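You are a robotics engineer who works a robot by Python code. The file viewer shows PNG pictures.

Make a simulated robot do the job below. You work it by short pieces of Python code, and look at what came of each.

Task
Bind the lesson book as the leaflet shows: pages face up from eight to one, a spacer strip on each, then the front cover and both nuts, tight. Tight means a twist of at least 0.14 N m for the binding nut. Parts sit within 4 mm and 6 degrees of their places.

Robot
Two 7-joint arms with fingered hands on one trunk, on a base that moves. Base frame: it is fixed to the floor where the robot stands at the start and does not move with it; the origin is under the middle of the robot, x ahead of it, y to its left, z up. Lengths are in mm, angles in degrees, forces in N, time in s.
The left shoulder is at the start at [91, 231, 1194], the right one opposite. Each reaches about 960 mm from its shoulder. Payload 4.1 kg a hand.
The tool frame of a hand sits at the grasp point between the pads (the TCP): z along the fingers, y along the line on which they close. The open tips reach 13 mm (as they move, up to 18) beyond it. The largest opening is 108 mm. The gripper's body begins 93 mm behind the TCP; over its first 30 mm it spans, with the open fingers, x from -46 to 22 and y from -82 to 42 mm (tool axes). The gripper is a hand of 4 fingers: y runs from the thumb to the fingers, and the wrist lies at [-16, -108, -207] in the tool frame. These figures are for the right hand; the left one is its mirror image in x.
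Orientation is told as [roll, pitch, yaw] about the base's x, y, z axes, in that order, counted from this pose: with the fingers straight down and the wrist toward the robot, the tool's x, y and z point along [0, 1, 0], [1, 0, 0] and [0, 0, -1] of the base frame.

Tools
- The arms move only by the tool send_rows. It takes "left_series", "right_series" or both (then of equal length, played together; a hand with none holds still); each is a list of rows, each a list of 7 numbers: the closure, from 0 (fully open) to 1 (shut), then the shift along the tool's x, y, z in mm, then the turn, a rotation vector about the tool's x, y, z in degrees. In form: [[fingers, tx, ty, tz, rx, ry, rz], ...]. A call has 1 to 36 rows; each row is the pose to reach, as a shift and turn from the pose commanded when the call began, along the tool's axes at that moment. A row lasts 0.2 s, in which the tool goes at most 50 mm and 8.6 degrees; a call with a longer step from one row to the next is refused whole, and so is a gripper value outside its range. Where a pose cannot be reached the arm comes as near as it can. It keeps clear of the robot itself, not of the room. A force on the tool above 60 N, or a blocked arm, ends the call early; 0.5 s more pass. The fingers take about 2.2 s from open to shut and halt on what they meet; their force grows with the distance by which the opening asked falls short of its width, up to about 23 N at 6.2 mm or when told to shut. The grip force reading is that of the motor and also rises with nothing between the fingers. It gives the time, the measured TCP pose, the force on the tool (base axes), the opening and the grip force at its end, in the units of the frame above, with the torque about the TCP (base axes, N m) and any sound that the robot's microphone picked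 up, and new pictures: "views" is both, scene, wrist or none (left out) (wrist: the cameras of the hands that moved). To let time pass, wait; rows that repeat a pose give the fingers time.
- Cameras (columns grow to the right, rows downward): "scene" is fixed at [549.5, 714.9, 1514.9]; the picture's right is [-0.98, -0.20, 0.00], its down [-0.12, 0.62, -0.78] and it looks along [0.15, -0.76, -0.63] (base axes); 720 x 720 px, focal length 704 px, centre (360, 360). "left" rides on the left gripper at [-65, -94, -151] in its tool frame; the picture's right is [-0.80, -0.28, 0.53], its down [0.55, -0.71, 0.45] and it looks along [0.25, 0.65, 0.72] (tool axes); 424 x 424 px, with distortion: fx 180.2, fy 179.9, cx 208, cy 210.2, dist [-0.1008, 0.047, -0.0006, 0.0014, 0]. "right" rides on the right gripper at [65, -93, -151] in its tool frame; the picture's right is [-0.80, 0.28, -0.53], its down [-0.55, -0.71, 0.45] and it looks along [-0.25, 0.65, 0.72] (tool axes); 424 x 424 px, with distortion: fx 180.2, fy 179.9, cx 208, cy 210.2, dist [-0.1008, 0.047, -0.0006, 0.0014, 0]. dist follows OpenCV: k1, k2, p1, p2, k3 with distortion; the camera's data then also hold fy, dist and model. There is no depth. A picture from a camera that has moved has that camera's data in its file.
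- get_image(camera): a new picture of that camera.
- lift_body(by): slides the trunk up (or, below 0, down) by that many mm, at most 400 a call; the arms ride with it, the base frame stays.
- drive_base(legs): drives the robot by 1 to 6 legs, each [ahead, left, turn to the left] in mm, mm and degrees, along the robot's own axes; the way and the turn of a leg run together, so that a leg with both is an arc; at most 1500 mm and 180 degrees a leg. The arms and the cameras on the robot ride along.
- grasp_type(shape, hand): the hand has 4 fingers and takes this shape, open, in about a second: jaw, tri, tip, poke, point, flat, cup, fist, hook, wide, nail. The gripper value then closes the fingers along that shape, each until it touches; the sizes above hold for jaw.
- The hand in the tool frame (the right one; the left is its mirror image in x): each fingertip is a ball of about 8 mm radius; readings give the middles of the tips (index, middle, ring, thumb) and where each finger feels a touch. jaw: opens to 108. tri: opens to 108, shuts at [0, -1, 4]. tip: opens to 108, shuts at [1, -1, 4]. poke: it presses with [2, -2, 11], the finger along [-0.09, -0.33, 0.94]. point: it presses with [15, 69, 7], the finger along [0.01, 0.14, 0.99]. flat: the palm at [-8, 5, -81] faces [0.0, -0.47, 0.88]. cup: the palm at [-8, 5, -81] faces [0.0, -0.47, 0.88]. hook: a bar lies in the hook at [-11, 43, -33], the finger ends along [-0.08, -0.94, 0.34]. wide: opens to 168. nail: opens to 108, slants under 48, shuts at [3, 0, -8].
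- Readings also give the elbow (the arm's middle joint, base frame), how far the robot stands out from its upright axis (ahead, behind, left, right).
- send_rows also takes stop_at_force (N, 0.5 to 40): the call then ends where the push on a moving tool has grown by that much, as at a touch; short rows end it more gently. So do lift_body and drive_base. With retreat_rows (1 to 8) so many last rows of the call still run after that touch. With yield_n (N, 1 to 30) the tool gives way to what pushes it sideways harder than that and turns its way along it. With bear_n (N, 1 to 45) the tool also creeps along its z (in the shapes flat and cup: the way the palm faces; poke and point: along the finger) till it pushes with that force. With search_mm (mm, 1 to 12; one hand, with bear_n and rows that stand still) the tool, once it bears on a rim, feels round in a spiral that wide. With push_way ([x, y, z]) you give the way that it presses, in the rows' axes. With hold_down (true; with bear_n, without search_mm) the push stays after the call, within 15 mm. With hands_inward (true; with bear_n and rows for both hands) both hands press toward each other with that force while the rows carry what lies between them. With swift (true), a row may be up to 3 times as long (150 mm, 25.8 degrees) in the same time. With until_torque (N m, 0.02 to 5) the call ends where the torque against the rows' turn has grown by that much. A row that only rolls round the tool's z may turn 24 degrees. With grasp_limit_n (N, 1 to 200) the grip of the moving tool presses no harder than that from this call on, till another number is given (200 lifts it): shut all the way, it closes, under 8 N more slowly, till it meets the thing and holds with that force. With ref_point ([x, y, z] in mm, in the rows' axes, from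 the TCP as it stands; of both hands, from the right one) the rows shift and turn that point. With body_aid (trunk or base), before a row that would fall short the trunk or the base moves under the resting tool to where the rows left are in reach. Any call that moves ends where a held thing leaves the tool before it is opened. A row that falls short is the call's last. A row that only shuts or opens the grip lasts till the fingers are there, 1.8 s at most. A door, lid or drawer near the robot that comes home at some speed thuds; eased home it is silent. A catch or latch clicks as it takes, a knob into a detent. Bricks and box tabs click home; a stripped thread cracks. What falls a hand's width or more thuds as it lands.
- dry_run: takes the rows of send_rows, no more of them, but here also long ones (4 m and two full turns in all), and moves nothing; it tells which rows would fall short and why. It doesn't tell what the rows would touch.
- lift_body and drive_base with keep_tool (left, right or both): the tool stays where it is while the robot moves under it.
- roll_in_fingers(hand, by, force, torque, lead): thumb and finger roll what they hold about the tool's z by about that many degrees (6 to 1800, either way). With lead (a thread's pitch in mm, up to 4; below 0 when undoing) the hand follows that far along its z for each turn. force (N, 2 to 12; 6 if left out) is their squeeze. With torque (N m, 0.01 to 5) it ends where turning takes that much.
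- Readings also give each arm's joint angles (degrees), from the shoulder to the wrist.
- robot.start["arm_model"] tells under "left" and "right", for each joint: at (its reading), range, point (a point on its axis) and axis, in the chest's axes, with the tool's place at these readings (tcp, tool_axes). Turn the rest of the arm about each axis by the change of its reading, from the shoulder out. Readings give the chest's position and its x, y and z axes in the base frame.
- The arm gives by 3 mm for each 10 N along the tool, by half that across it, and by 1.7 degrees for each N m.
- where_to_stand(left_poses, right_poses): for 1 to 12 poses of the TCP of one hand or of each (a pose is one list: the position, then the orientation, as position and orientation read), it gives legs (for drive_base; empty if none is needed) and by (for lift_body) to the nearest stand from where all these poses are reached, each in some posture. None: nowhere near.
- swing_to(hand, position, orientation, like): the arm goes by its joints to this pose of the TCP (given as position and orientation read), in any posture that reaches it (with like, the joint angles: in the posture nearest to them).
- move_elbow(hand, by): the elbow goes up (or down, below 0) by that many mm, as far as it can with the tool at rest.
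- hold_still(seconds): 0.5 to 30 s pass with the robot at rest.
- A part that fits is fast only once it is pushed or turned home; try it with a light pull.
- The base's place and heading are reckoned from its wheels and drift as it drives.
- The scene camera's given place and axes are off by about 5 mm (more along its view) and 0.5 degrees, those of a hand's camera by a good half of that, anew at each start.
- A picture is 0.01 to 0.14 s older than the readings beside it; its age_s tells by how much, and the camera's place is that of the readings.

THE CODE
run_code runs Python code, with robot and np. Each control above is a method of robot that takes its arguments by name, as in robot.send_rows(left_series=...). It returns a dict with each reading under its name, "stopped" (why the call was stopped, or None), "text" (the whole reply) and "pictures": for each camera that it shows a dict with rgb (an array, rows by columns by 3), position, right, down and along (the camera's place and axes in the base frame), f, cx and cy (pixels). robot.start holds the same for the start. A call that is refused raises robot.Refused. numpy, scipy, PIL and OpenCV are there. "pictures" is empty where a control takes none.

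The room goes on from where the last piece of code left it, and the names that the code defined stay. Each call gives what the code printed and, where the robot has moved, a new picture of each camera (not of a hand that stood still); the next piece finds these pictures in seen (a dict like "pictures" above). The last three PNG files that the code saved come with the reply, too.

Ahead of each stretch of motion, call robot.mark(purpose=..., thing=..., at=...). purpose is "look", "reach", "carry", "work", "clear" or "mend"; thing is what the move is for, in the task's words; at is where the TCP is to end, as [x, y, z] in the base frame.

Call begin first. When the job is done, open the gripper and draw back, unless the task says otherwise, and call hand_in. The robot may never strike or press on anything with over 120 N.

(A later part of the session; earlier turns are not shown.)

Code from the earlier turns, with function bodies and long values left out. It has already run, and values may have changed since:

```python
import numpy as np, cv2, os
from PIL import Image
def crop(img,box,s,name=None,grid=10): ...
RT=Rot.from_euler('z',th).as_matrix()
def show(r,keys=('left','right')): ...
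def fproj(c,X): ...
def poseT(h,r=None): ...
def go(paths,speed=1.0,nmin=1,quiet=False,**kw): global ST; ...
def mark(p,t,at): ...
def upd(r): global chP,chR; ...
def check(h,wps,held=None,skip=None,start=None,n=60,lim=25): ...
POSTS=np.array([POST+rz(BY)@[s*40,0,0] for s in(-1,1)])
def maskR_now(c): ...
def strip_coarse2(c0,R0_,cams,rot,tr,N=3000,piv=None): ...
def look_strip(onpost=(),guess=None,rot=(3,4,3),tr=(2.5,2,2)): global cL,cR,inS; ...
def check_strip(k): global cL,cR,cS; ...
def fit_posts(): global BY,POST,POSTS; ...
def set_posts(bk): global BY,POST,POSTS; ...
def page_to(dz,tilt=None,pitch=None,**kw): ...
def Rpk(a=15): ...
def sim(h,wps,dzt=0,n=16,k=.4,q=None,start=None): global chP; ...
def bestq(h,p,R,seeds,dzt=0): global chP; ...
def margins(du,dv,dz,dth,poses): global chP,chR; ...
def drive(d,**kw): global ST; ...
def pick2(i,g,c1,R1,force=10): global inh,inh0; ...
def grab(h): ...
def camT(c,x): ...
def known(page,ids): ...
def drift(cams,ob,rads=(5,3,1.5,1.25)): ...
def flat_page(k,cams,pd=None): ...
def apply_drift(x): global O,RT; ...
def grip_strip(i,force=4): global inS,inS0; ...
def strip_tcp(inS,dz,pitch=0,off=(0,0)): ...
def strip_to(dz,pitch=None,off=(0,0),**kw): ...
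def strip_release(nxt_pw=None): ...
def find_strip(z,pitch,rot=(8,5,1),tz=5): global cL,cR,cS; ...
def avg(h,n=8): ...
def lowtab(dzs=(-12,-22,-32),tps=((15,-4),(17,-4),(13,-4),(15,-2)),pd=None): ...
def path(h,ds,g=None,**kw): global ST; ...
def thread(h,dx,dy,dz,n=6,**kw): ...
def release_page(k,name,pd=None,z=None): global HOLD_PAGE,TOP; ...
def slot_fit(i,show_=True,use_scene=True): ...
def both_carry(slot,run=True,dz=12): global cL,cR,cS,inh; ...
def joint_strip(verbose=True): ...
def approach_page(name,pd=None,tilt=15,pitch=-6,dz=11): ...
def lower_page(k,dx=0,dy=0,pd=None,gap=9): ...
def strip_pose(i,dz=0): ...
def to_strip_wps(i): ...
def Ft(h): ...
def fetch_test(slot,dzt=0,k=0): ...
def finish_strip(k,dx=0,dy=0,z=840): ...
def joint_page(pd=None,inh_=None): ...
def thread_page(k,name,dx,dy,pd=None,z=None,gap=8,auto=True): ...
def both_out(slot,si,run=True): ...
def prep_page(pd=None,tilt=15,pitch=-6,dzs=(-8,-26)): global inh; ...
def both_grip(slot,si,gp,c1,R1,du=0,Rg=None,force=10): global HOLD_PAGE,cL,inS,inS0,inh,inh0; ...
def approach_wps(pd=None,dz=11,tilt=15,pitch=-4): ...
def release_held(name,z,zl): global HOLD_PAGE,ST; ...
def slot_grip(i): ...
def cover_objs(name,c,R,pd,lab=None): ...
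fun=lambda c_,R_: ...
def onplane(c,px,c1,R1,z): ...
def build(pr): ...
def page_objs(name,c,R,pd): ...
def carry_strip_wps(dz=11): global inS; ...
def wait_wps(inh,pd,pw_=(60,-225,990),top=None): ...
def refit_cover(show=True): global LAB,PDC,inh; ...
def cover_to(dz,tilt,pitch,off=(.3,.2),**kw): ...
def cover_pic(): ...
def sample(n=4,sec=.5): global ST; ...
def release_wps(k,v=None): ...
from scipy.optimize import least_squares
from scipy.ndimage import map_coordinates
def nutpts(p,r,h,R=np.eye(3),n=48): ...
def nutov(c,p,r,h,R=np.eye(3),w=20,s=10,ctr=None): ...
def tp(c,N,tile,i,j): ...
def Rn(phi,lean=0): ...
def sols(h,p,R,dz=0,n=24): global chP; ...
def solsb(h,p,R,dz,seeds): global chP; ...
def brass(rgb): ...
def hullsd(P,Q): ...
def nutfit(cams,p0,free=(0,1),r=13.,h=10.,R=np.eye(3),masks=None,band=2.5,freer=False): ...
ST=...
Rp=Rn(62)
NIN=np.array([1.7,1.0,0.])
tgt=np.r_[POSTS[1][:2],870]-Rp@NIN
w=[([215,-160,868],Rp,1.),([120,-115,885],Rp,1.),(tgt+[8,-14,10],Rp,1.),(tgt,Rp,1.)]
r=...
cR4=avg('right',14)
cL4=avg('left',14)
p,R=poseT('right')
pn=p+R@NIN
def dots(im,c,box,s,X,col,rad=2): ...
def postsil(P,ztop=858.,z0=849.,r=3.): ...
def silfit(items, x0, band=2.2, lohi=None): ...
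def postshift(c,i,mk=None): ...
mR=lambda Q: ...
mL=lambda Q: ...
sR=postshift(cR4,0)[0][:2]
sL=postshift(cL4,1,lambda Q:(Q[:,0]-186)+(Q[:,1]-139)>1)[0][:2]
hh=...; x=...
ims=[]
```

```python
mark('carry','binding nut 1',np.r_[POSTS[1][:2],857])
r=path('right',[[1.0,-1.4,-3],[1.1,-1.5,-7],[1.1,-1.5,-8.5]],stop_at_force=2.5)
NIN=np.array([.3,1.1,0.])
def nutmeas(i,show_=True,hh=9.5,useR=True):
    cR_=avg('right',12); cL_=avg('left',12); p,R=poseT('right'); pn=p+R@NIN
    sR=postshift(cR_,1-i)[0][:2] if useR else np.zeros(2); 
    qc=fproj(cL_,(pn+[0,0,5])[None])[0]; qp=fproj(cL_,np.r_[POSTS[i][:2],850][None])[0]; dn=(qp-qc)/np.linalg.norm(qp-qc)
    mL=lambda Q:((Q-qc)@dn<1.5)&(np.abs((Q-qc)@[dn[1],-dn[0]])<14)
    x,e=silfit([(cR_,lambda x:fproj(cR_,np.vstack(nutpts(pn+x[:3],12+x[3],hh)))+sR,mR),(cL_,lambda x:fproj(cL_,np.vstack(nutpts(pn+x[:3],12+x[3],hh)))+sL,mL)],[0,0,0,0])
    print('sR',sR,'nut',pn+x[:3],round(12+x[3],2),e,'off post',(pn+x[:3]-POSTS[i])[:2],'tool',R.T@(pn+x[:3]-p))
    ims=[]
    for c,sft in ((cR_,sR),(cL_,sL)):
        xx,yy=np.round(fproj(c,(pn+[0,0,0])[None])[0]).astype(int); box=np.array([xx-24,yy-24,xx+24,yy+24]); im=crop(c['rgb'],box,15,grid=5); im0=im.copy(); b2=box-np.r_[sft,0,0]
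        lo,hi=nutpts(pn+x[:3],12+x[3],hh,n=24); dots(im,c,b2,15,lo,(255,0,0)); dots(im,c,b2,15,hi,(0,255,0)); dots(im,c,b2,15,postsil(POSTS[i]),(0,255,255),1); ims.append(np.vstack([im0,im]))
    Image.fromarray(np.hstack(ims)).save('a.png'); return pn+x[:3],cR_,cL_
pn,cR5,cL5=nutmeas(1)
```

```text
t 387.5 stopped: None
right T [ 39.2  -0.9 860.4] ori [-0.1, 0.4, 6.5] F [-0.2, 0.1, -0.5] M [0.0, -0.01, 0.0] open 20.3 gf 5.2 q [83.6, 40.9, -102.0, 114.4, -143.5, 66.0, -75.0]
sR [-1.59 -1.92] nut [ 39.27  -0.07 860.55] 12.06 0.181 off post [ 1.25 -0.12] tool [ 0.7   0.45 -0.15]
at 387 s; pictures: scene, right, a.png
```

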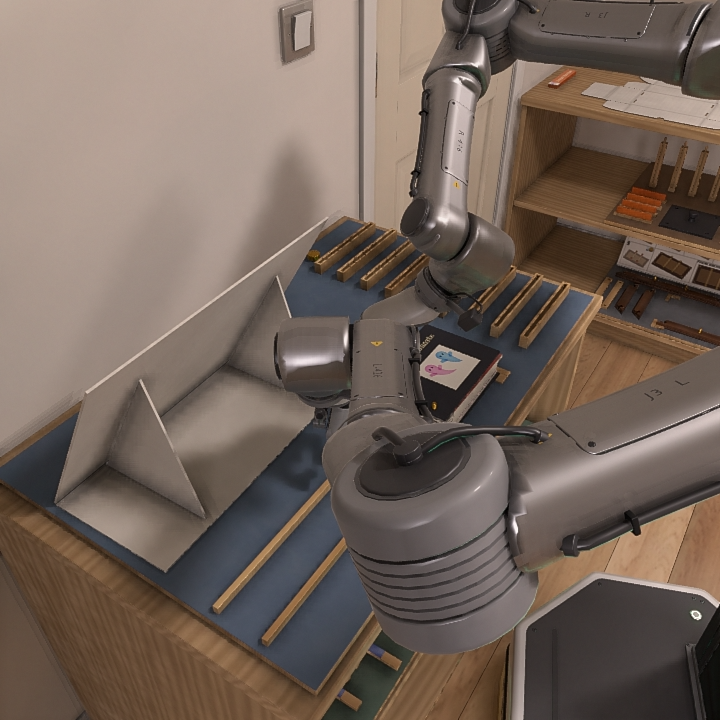

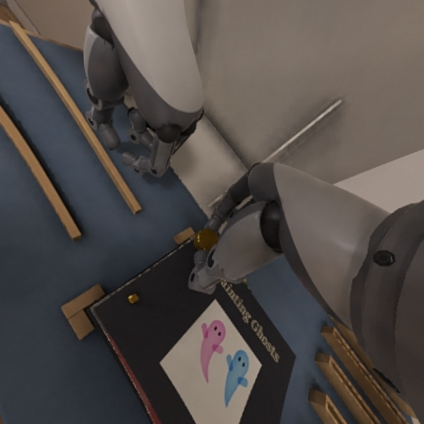

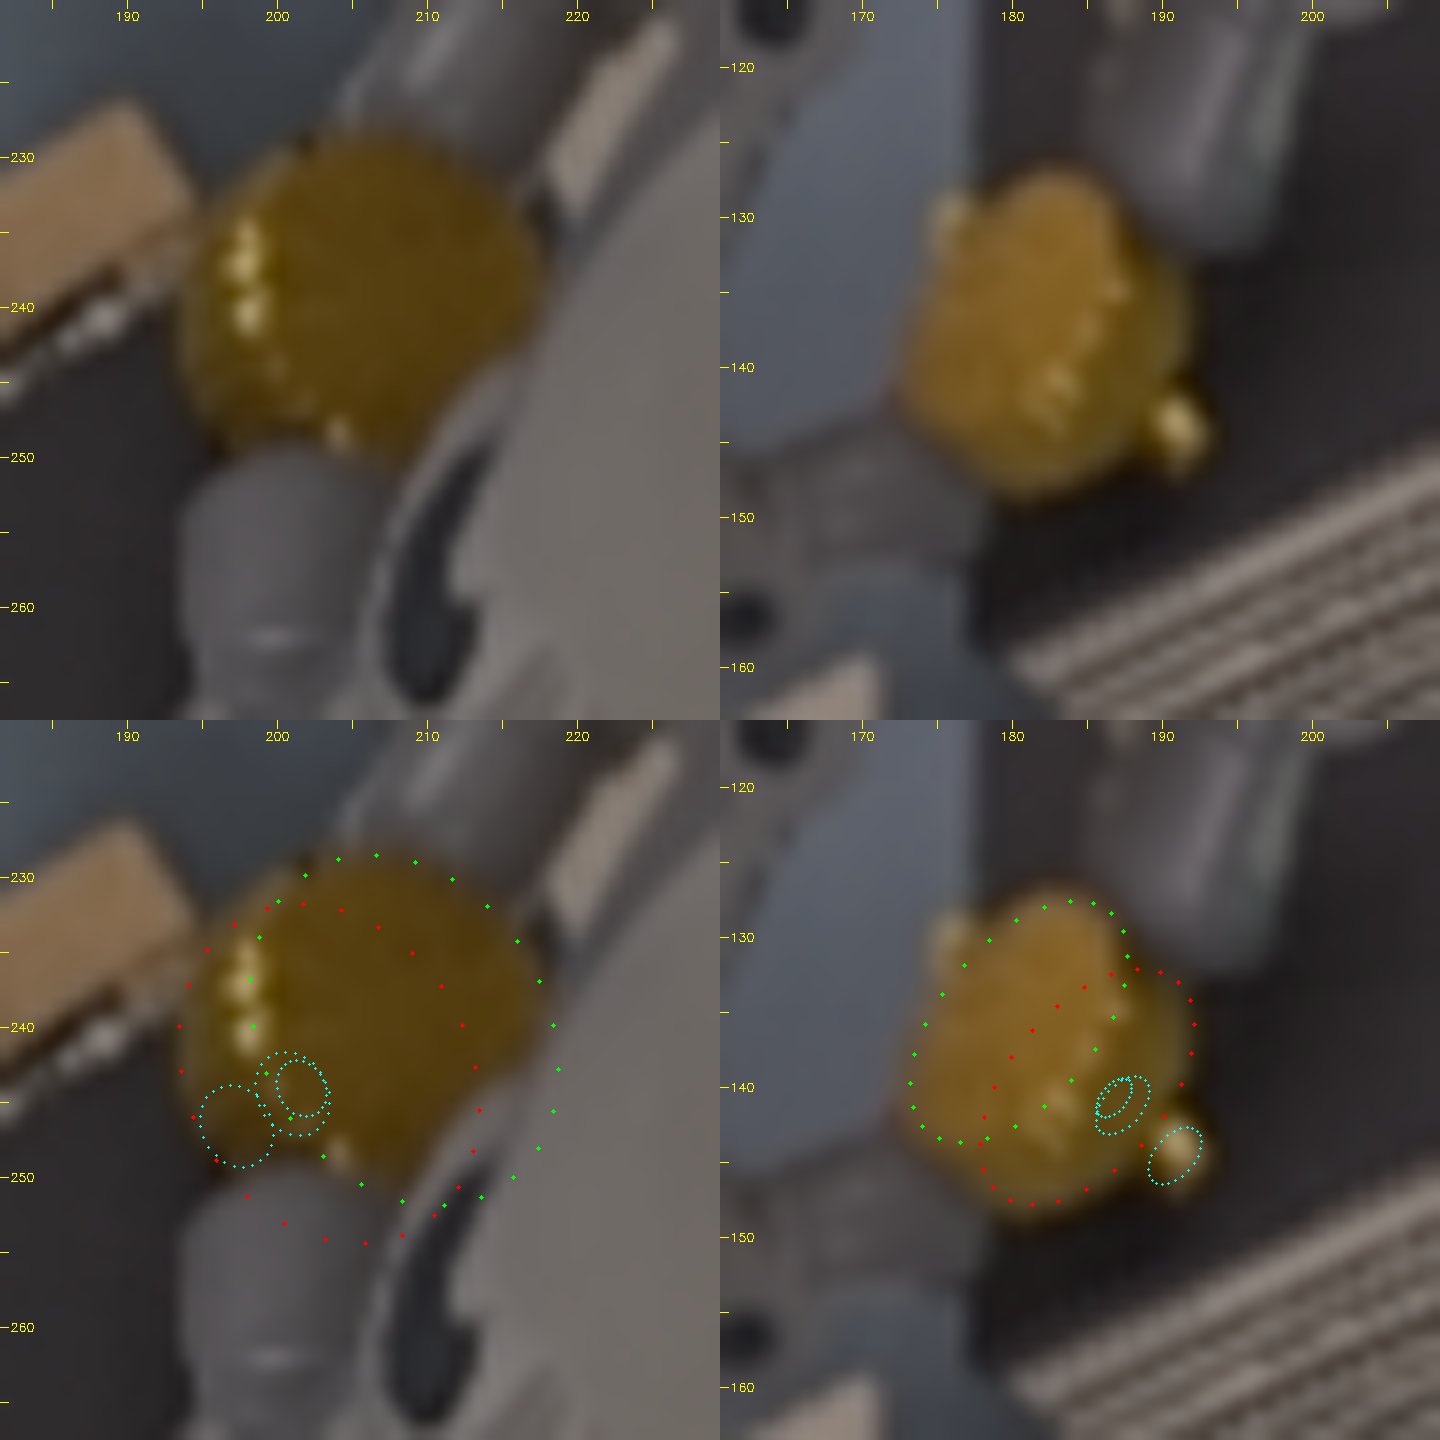

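```python
r=path('right',[[-.8,0,-1.2*k] for k in range(1,8)],stop_at_force=2.5); print(r['text'][:400]); print(r.get('right_touch'),r['right_fingertips'],Ft('right'))
pn,cR5,cL5=nutmeas(1)
```

```text
t 389.6 stopped: stopped in row 7 (right hand): the force on the tool changed by as much as was asked; the commanded pose now lies on the row's line, as far along as the tool got
right T [ 37.82  -2.85 855.8 ] ori [-0.1, 0.3, 6.5] F [-0.3, -2.1, 1.9] M [0.01, -0.02, 0.01] open 20.3 gf 5.4 q [82.9, 40.6, -102.1, 114.2, -144.2, 66.0, -74.8]
time_s: 389.6
left_position: [709.4, 98.9, 847.1]
left_orientation: [3.7, 8.6, -90.1]
left_contact_force: [-0.9, -1.7, 1.1]
left_ft_torque: [-0.03, -0.02, 0.03]
left_opening: 6.1
left_gripper_force: 0.1
left_shape: nail
left_fingertips: [[-3.0, 12.0, -6.4], [9.4, -3.7, -50.6], [26.5, -8.4, -60.7], [-2.3, -11.7, -8.7]]
left_joint angles: [66.9, 45.7, -86.8, 108.3, 74.8, -43.5, -14.5]
left_elbow: [5
[[2.1, 13.9, -7.3], None, None, [1.1, -11.0, -9.6]] [[2.0, 20.6, -7.8], [-8.8, -2.6, -60.7], [-27.5, -5.0, -68.3], [0.8, -17.0, -8.8]] [ 0.49 -2.06  1.9 ]
sR [-0.1  -1.62] nut [ 37.9   -0.42 857.55] 11.52 0.24 off post [-0.11 -0.47] tool [ 2.1   1.21 -1.76]
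at 390 s; pictures: scene, right, a.png
```

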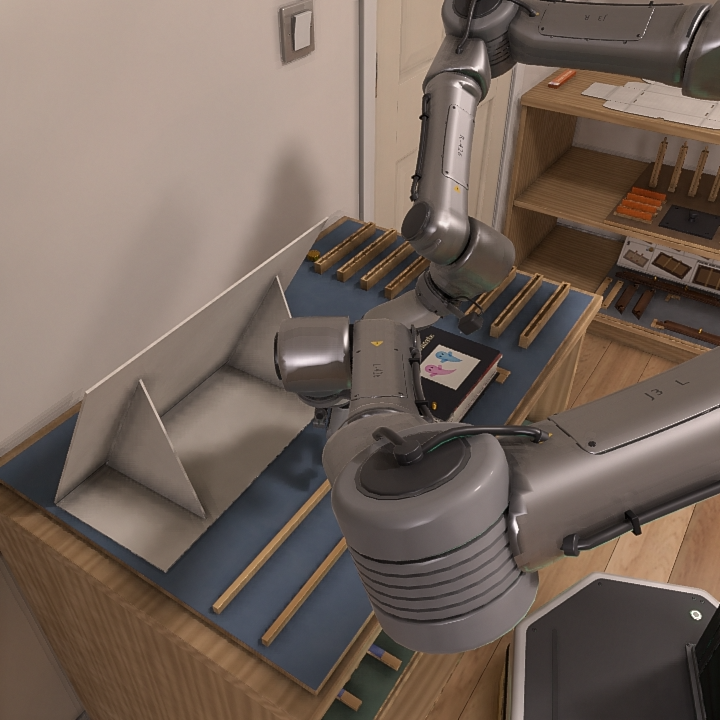

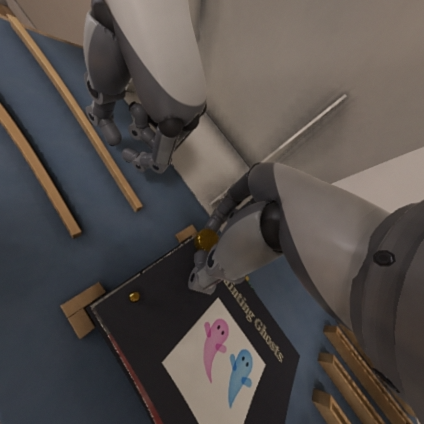

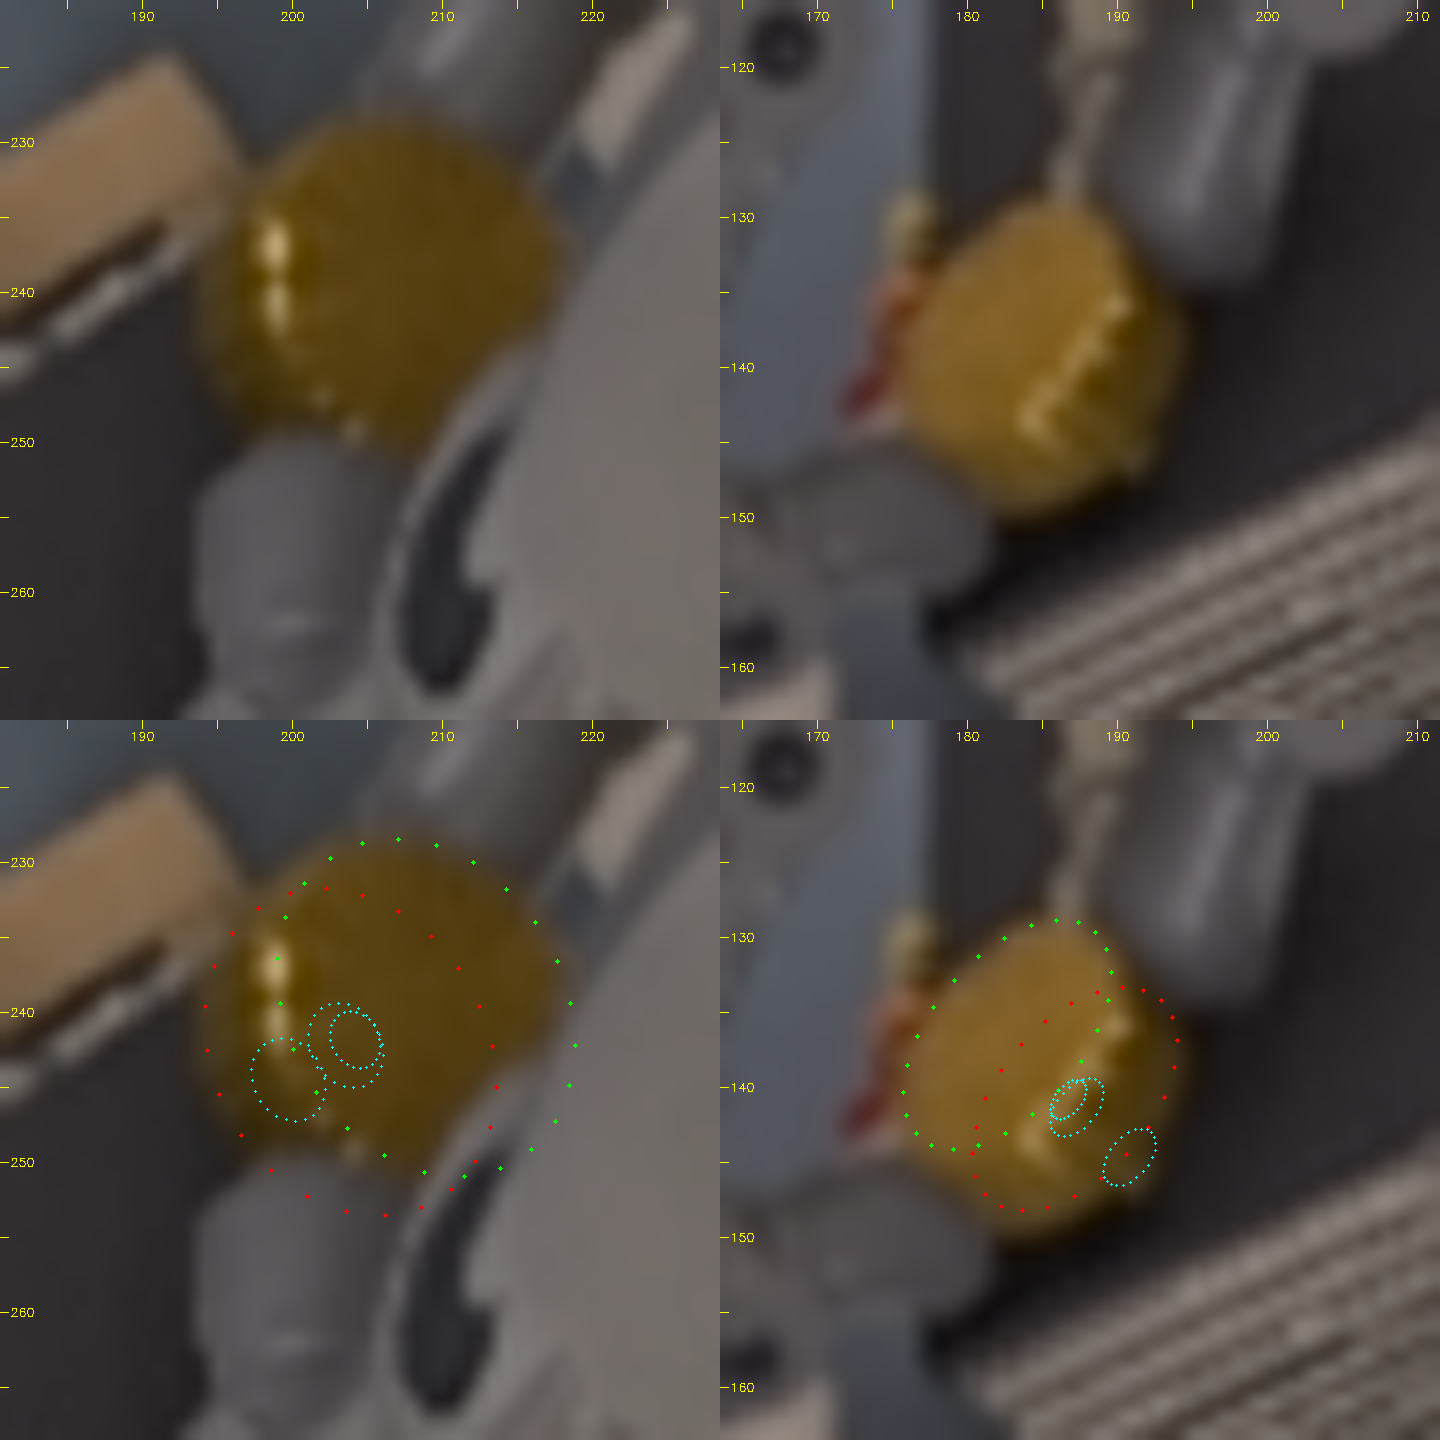

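```python
r=robot.hold_still(seconds=1.0); ST={**ST,**r}; show(r,('right',)); print(RT.T@np.array(r['right_mean force']),RT.T@np.array(r['left_mean force']), r.get('right_touch'))
```

```text
t 390.6 stopped: None
right T [ 37.91  -2.81 855.9 ] ori [-0.1, 0.3, 6.5] F [-0.1, -1.1, 0.6] M [0.04, -0.01, -0.02] open 20.3 gf 4.2 q [82.9, 40.6, -102.1, 114.2, -144.2, 66.0, -74.8]
[ 0.08 -0.63  1.08] [ 0.09 -0.05  0.41] [[1.1, 13.6, -8.1], None, None, [1.0, -10.6, -8.7]]
at 391 s; pictures: scene
```

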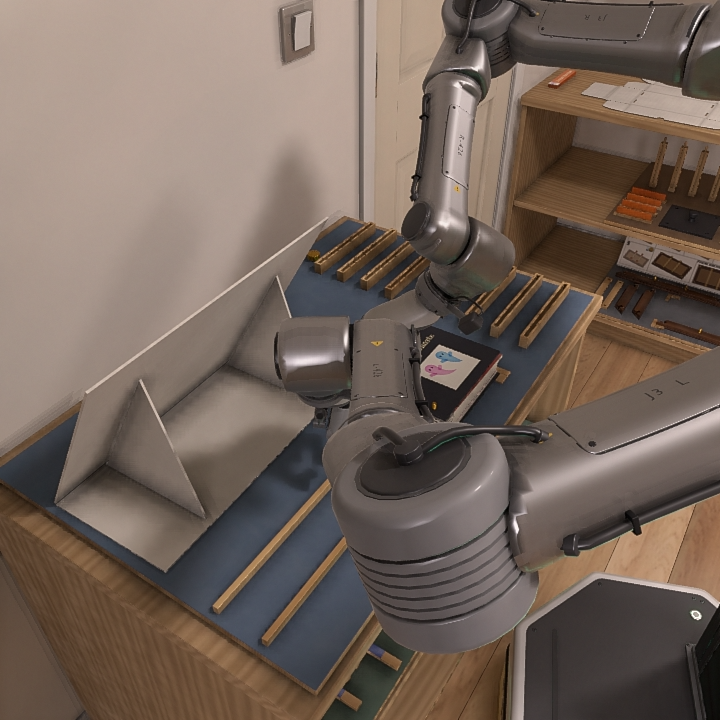

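```python
mark('work','binding nut 1',np.r_[POSTS[1][:2],854])
r=robot.send_rows(right_series=[[1.,0,0,0,0,0,0]]*6,bear_n=4,yield_n=1,grasp_limit_n=8); ST={**ST,**r}; show(r,('right',)); print(RT.T@np.array(r['right_mean force']),r.get('right_touch'),r['right_fingertips']); print([l for l in r['text'].split('\n') if not l.startswith(('left','right'))])
pn,cR5,cL5=nutmeas(1)
```

```text
t 391.9 stopped: None
right T [ 38.13  -2.83 854.  ] ori [-0.1, 0.3, 6.5] F [-0.2, -0.9, 3.5] M [0.01, 0.0, 0.06] open 21.4 gf 8.4 q [82.8, 40.6, -102.2, 114.0, -144.4, 65.9, -74.8]
[-0.34 -0.58  2.38] [[0.9, 14.0, -8.1], None, None, [0.5, -10.6, -8.8]] [[1.6, 19.1, -7.8], [-9.0, -2.6, -63.1], [-26.6, -6.0, -71.2], [0.8, -17.0, -8.8]]
['time_s: 391.9', 'trunk travel left (down, up): [-765.0, 175.0]', 'robot x, y, heading: [143.5, 34.7, 0.1]', 'stands out: [617.0, 289.0, 497.0, 443.0]', 'chest position: [146.2, 36.1, 1258.1]', 'chest axes: [[1.0, 0.0015, -0.0042], [-0.0015, 1.0, -0.0002], [0.0042, 0.0002, 1.0]]']
sR [ 2.08 -1.98] nut [ 37.12   0.17 857.25] 11.09 0.268 off post [-0.9   0.12] tool [ 3.12  0.5  -3.25]
at 392 s; pictures: scene, a.png
```

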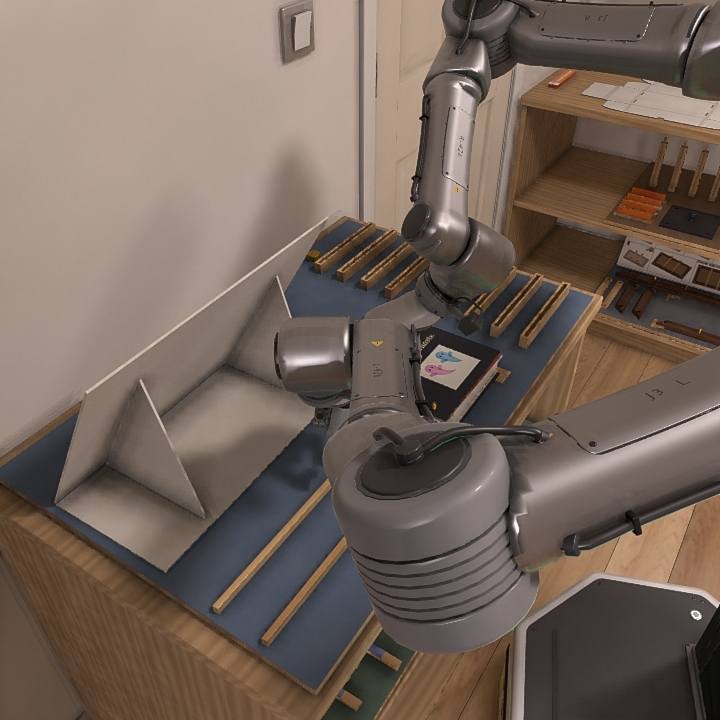

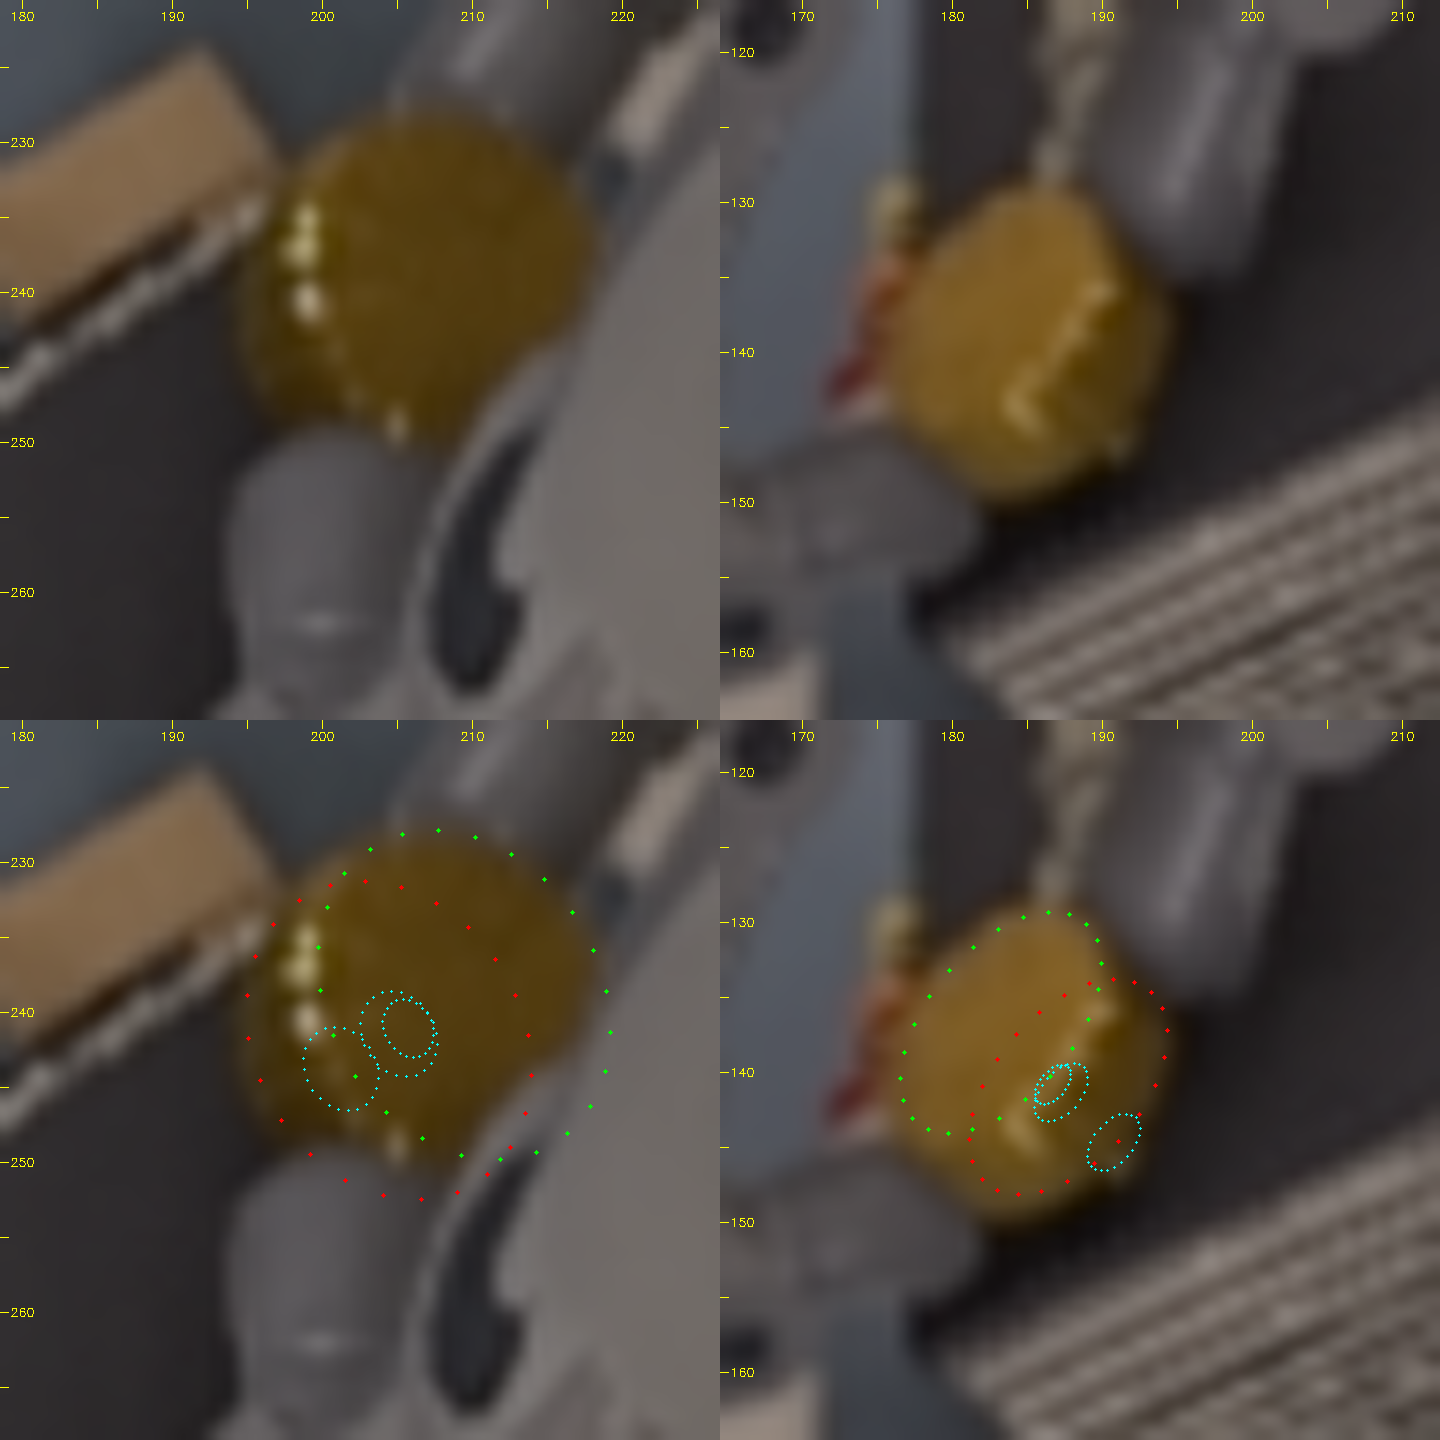

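```python
print(ST["right joints allow a turn about the tool's z of"])
r=robot.send_rows(right_series=[[1.,0,0,0,0,0,a] for a in (3,9,16,23,30,36,41,44,45,45,45)],bear_n=3,until_torque=.12,ref_point=[1.2,1.3,0]); ST={**ST,**r}; show(r,('right',)); print(r.get('right_mean force'),r.get('right_touch'),r['right_fingertips']); print([l for l in r['text'].split('\n') if not l.startswith(('left','right'))])
cL6=avg('left',14); cR6=avg('right',10)
Image.fromarray(np.hstack([crop(cL5['rgb'],(160,112,215,167),12,grid=5),crop(cL6['rgb'],(160,112,215,167),12,grid=5),crop(cR6['rgb'],(178,212,233,267),12,grid=5)])).save('a.png')
```

```text
[340.0, -140.0]
t 394.4 stopped: None
right T [ 37.58  -1.97 853.4 ] ori [0.0, 0.2, -38.6] F [-0.4, -0.8, 4.6] M [0.04, 0.0, -0.02] open 21.5 gf 7.9 q [77.5, 30.4, -93.0, 103.5, -131.3, 94.9, -46.5]
[0.05, -0.07, 2.64] [[1.0, 14.4, -7.9], None, None, [1.4, -11.3, -9.2]] [[1.6, 19.1, -7.8], [-9.0, -2.6, -63.1], [-26.6, -6.0, -71.2], [0.8, -17.0, -8.8]]
['time_s: 394.4', 'trunk travel left (down, up): [-765.0, 175.0]', 'robot x, y, heading: [143.5, 34.6, 0.1]', 'stands out: [617.0, 289.0, 498.0, 381.0]', 'chest position: [146.2, 36.4, 1258.1]', 'chest axes: [[1.0, 0.0015, -0.0042], [-0.0015, 1.0, -0.0005], [0.0042, 0.0005, 1.0]]']
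at 394 s; pictures: scene, right, a.png
```

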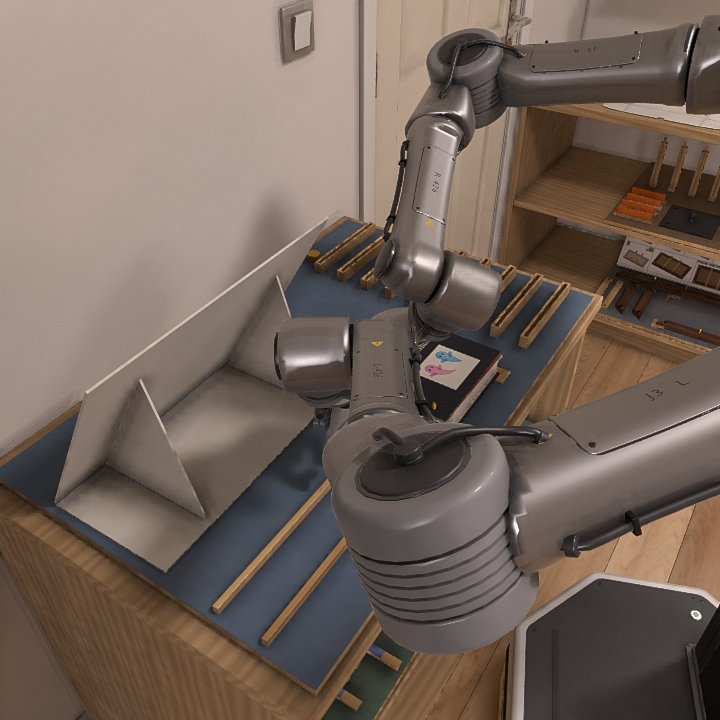

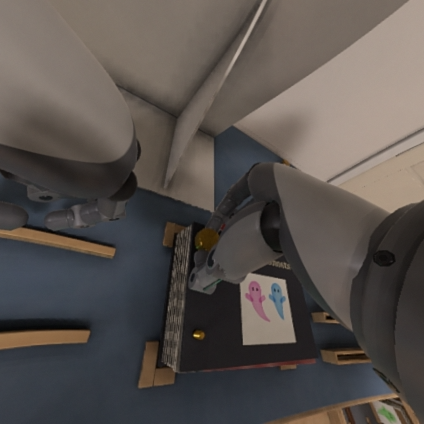

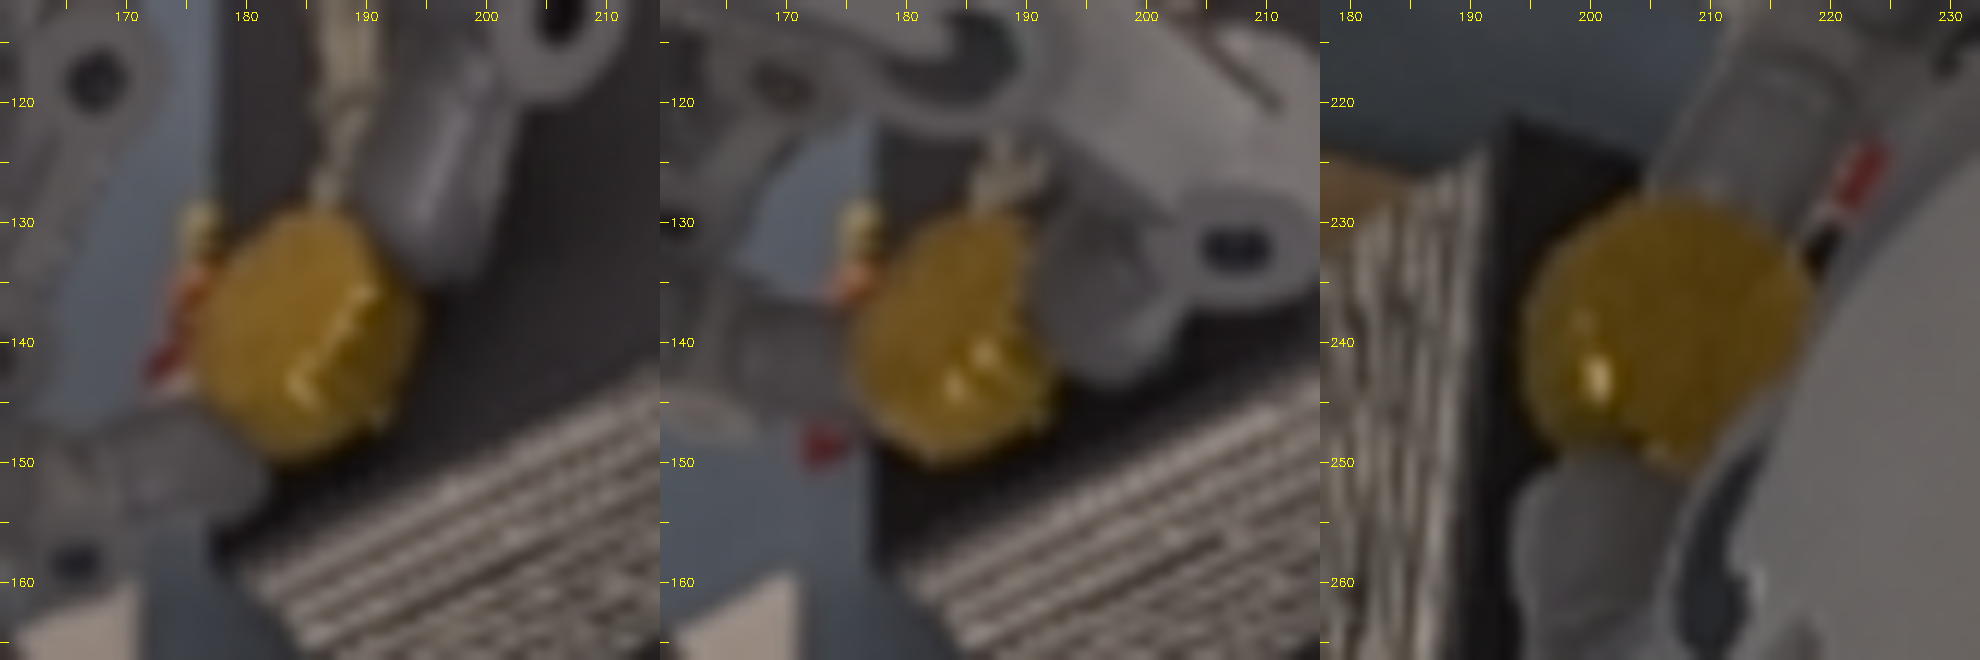

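```python
r=path('right',[[0,0,1.5],[0,0,3],[0,0,3.3],[0,0,3.3],[0,0,3.3],[0,0,3.3]]); print(RT.T@np.array(r['right_mean force']),r.get('right_touch'),r['right_fingertips'])
cL7=avg('left',14); cR7=avg('right',10)
Image.fromarray(np.vstack([np.hstack([crop(c['rgb'],(160,112,215,167),12,grid=5) for c in (cL6,cL7)]),np.hstack([crop(c['rgb'],(178,212,233,267),12,grid=5) for c in (cR6,cR7)])])).save('a.png')
def shift(a,b,box):
    x0,y0,x1,y1=box; A=a['rgb'].astype(np.float32).mean(2); B=b['rgb'].astype(np.float32).mean(2); Y,X=np.mgrid[y0:y1,x0:x1]
    s=least_squares(lambda d:(map_coordinates(B,[Y+d[1],X+d[0]],order=3)*d[2]-A[y0:y1,x0:x1]).ravel(),[0.01,0.01,1],diff_step=None); return s.x.round(2)
print('book',shift(cL6,cL7,(190,150,230,170)),'nut',shift(cL6,cL7,(177,143,190,153)),'| turn: book',shift(cL5,cL6,(190,150,230,170)),'nut',shift(cL5,cL6,(183,146,191,153)))
```

```text
t 395.6 stopped: None
right T [ 37.21  -0.51 855.  ] ori [0.0, 0.2, -38.5] F [-0.1, 1.9, -0.9] M [-0.01, 0.0, 0.05] open 20.7 gf 8.3 q [77.7, 30.6, -92.9, 103.7, -131.1, 94.9, -46.5]
[-1.25  0.85 -0.97] [[1.6, 14.2, -7.8], None, None, [1.1, -10.7, -8.6]] [[1.6, 19.1, -7.8], [-9.0, -2.6, -63.1], [-26.6, -6.0, -71.2], [0.8, -17.0, -8.8]]
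book [-0.01 -0.04  0.98] nut [-0.03 -0.11  0.98] | turn: book [ 0.01 -0.01  0.98] nut [0.01 0.01 0.92]
at 396 s; pictures: scene, a.png
```

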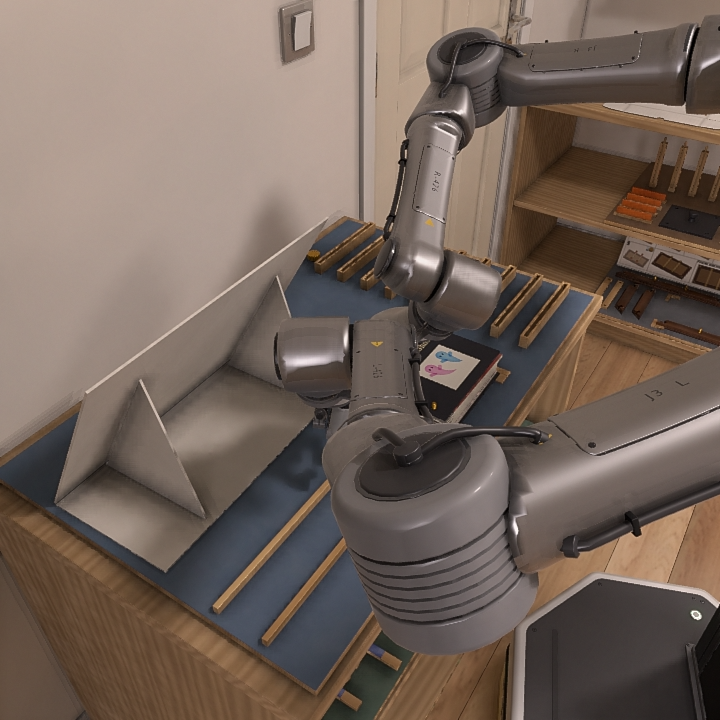

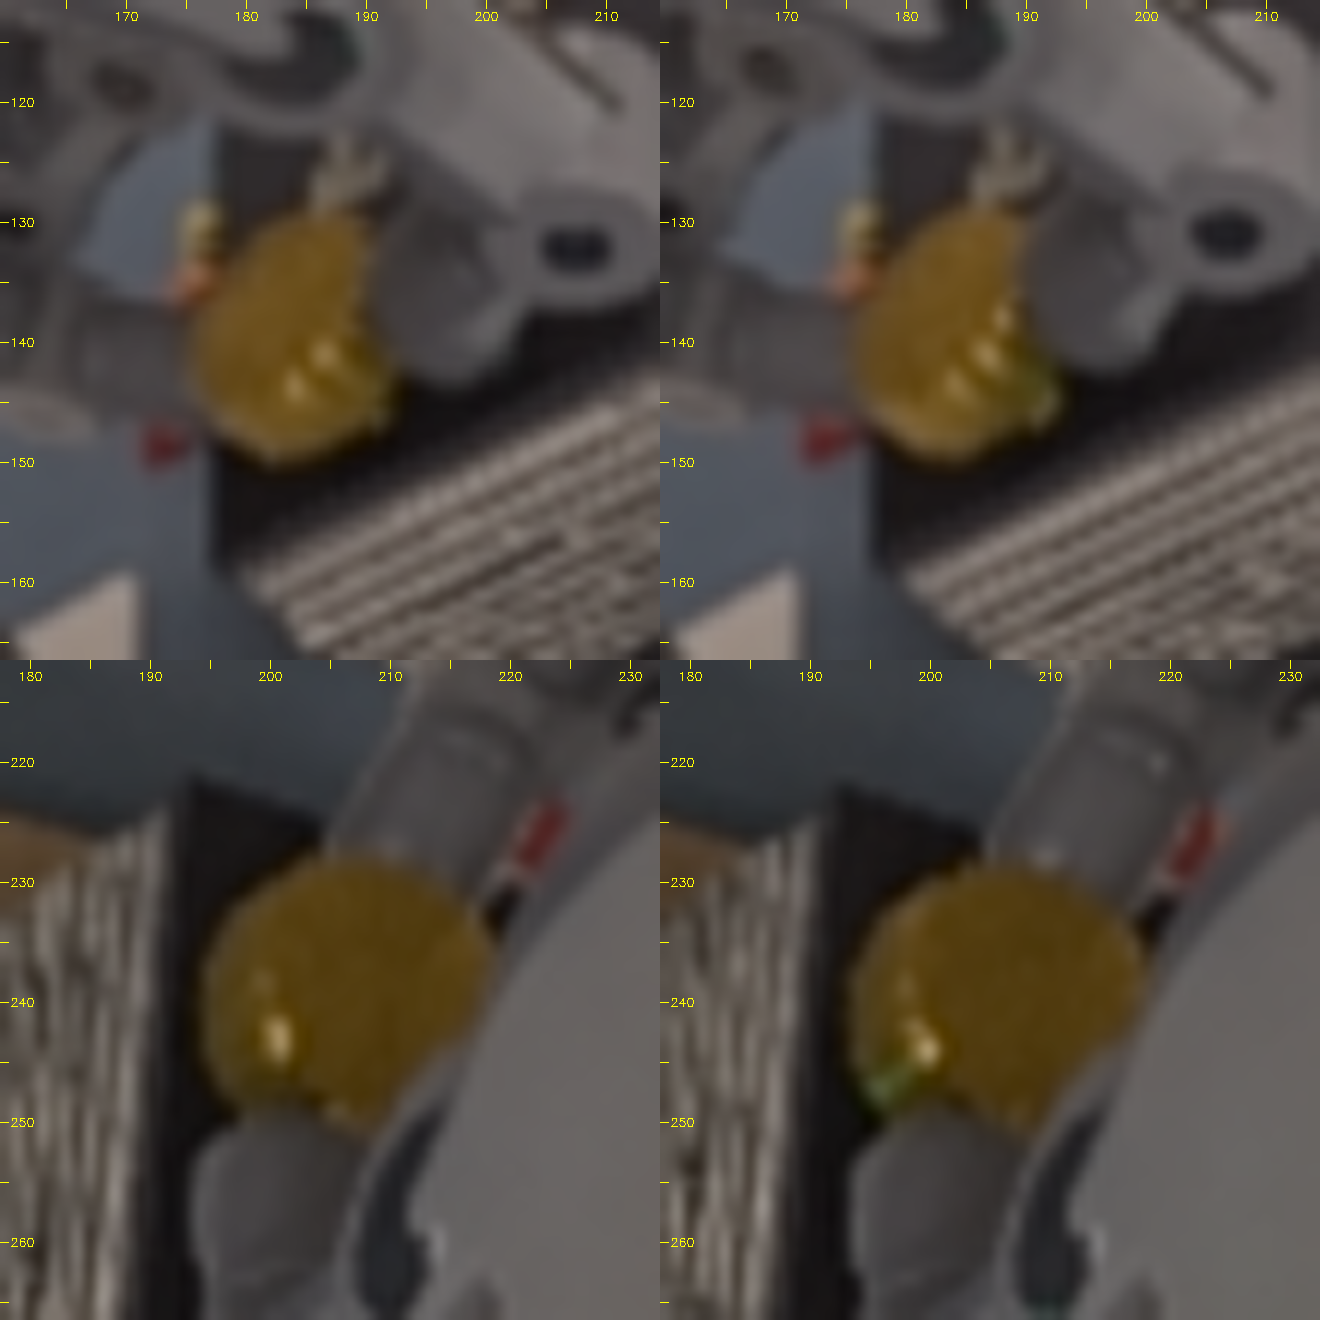

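```python
mark('work','binding nut 1',np.r_[POSTS[1][:2],852])
r=robot.roll_in_fingers(hand='right',by=360,force=7,torque=.18,lead=2.5); ST={**ST,**r}; upd(r); show(r,('right',)); print([l for l in r['text'].split('\n') if not l.startswith(('left',))])
cL8=avg('left',14); cR8=avg('right',10)
Image.fromarray(np.vstack([np.hstack([crop(c['rgb'],(160,112,215,167),12,grid=5) for c in (cL7,cL8)]),np.hstack([crop(c['rgb'],(178,212,233,267),12,grid=5) for c in (cR7,cR8)])])).save('a.png')
```

```text
t 415.2 stopped: None
right T [ 39.21  -1.76 852.5 ] ori [0.5, -0.4, 141.2] F [0.2, -0.3, -0.5] M [0.03, -0.01, 0.06] open 28.6 gf 0.1 q [52.2, 31.7, -56.8, 70.2, -82.3, 89.9, 79.2]
['time_s: 415.2', 'right_position: [672.0, -35.8, 852.5]', 'right_orientation: [0.5, -0.4, 141.2]', 'right_contact_force: [0.2, -0.3, -0.5]', 'right_mean force: [0.25, 0.35, 0.03]', 'right_ft_torque: [0.03, -0.01, 0.06]', 'right_opening: 28.6', 'right_gripper_force: 0.1', 'right_shape: nail', 'right_fingertips: [[1.0, 22.8, -7.0], [-9.0, -3.7, -50.6], [-26.9, -8.0, -59.6], [-0.1, -23.4, -9.0]]', 'right_joint angles: [52.2, 31.7, -56.8, 70.2, -82.3, 89.9, 79.2]', 'right_elbow: [538.5, -331.4, 1079.6]', 'trunk travel left (down, up): [-765.0, 175.0]', 'robot x, y, heading: [143.5, 34.6, 0.1]', 'stands out: [716.0, 289.0, 498.0, 450.0]', 'chest position: [146.8, 36.0, 1257.8]', 'chest axes: [[1.0, 0.0016, -0.0047], [-0.0016, 1.0, -0.0001], [0.0047, 0.0001, 1.0]]', 'fingers rolled: 360.0', 'strokes: 3']
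at 415 s; pictures: scene, right, a.png
```

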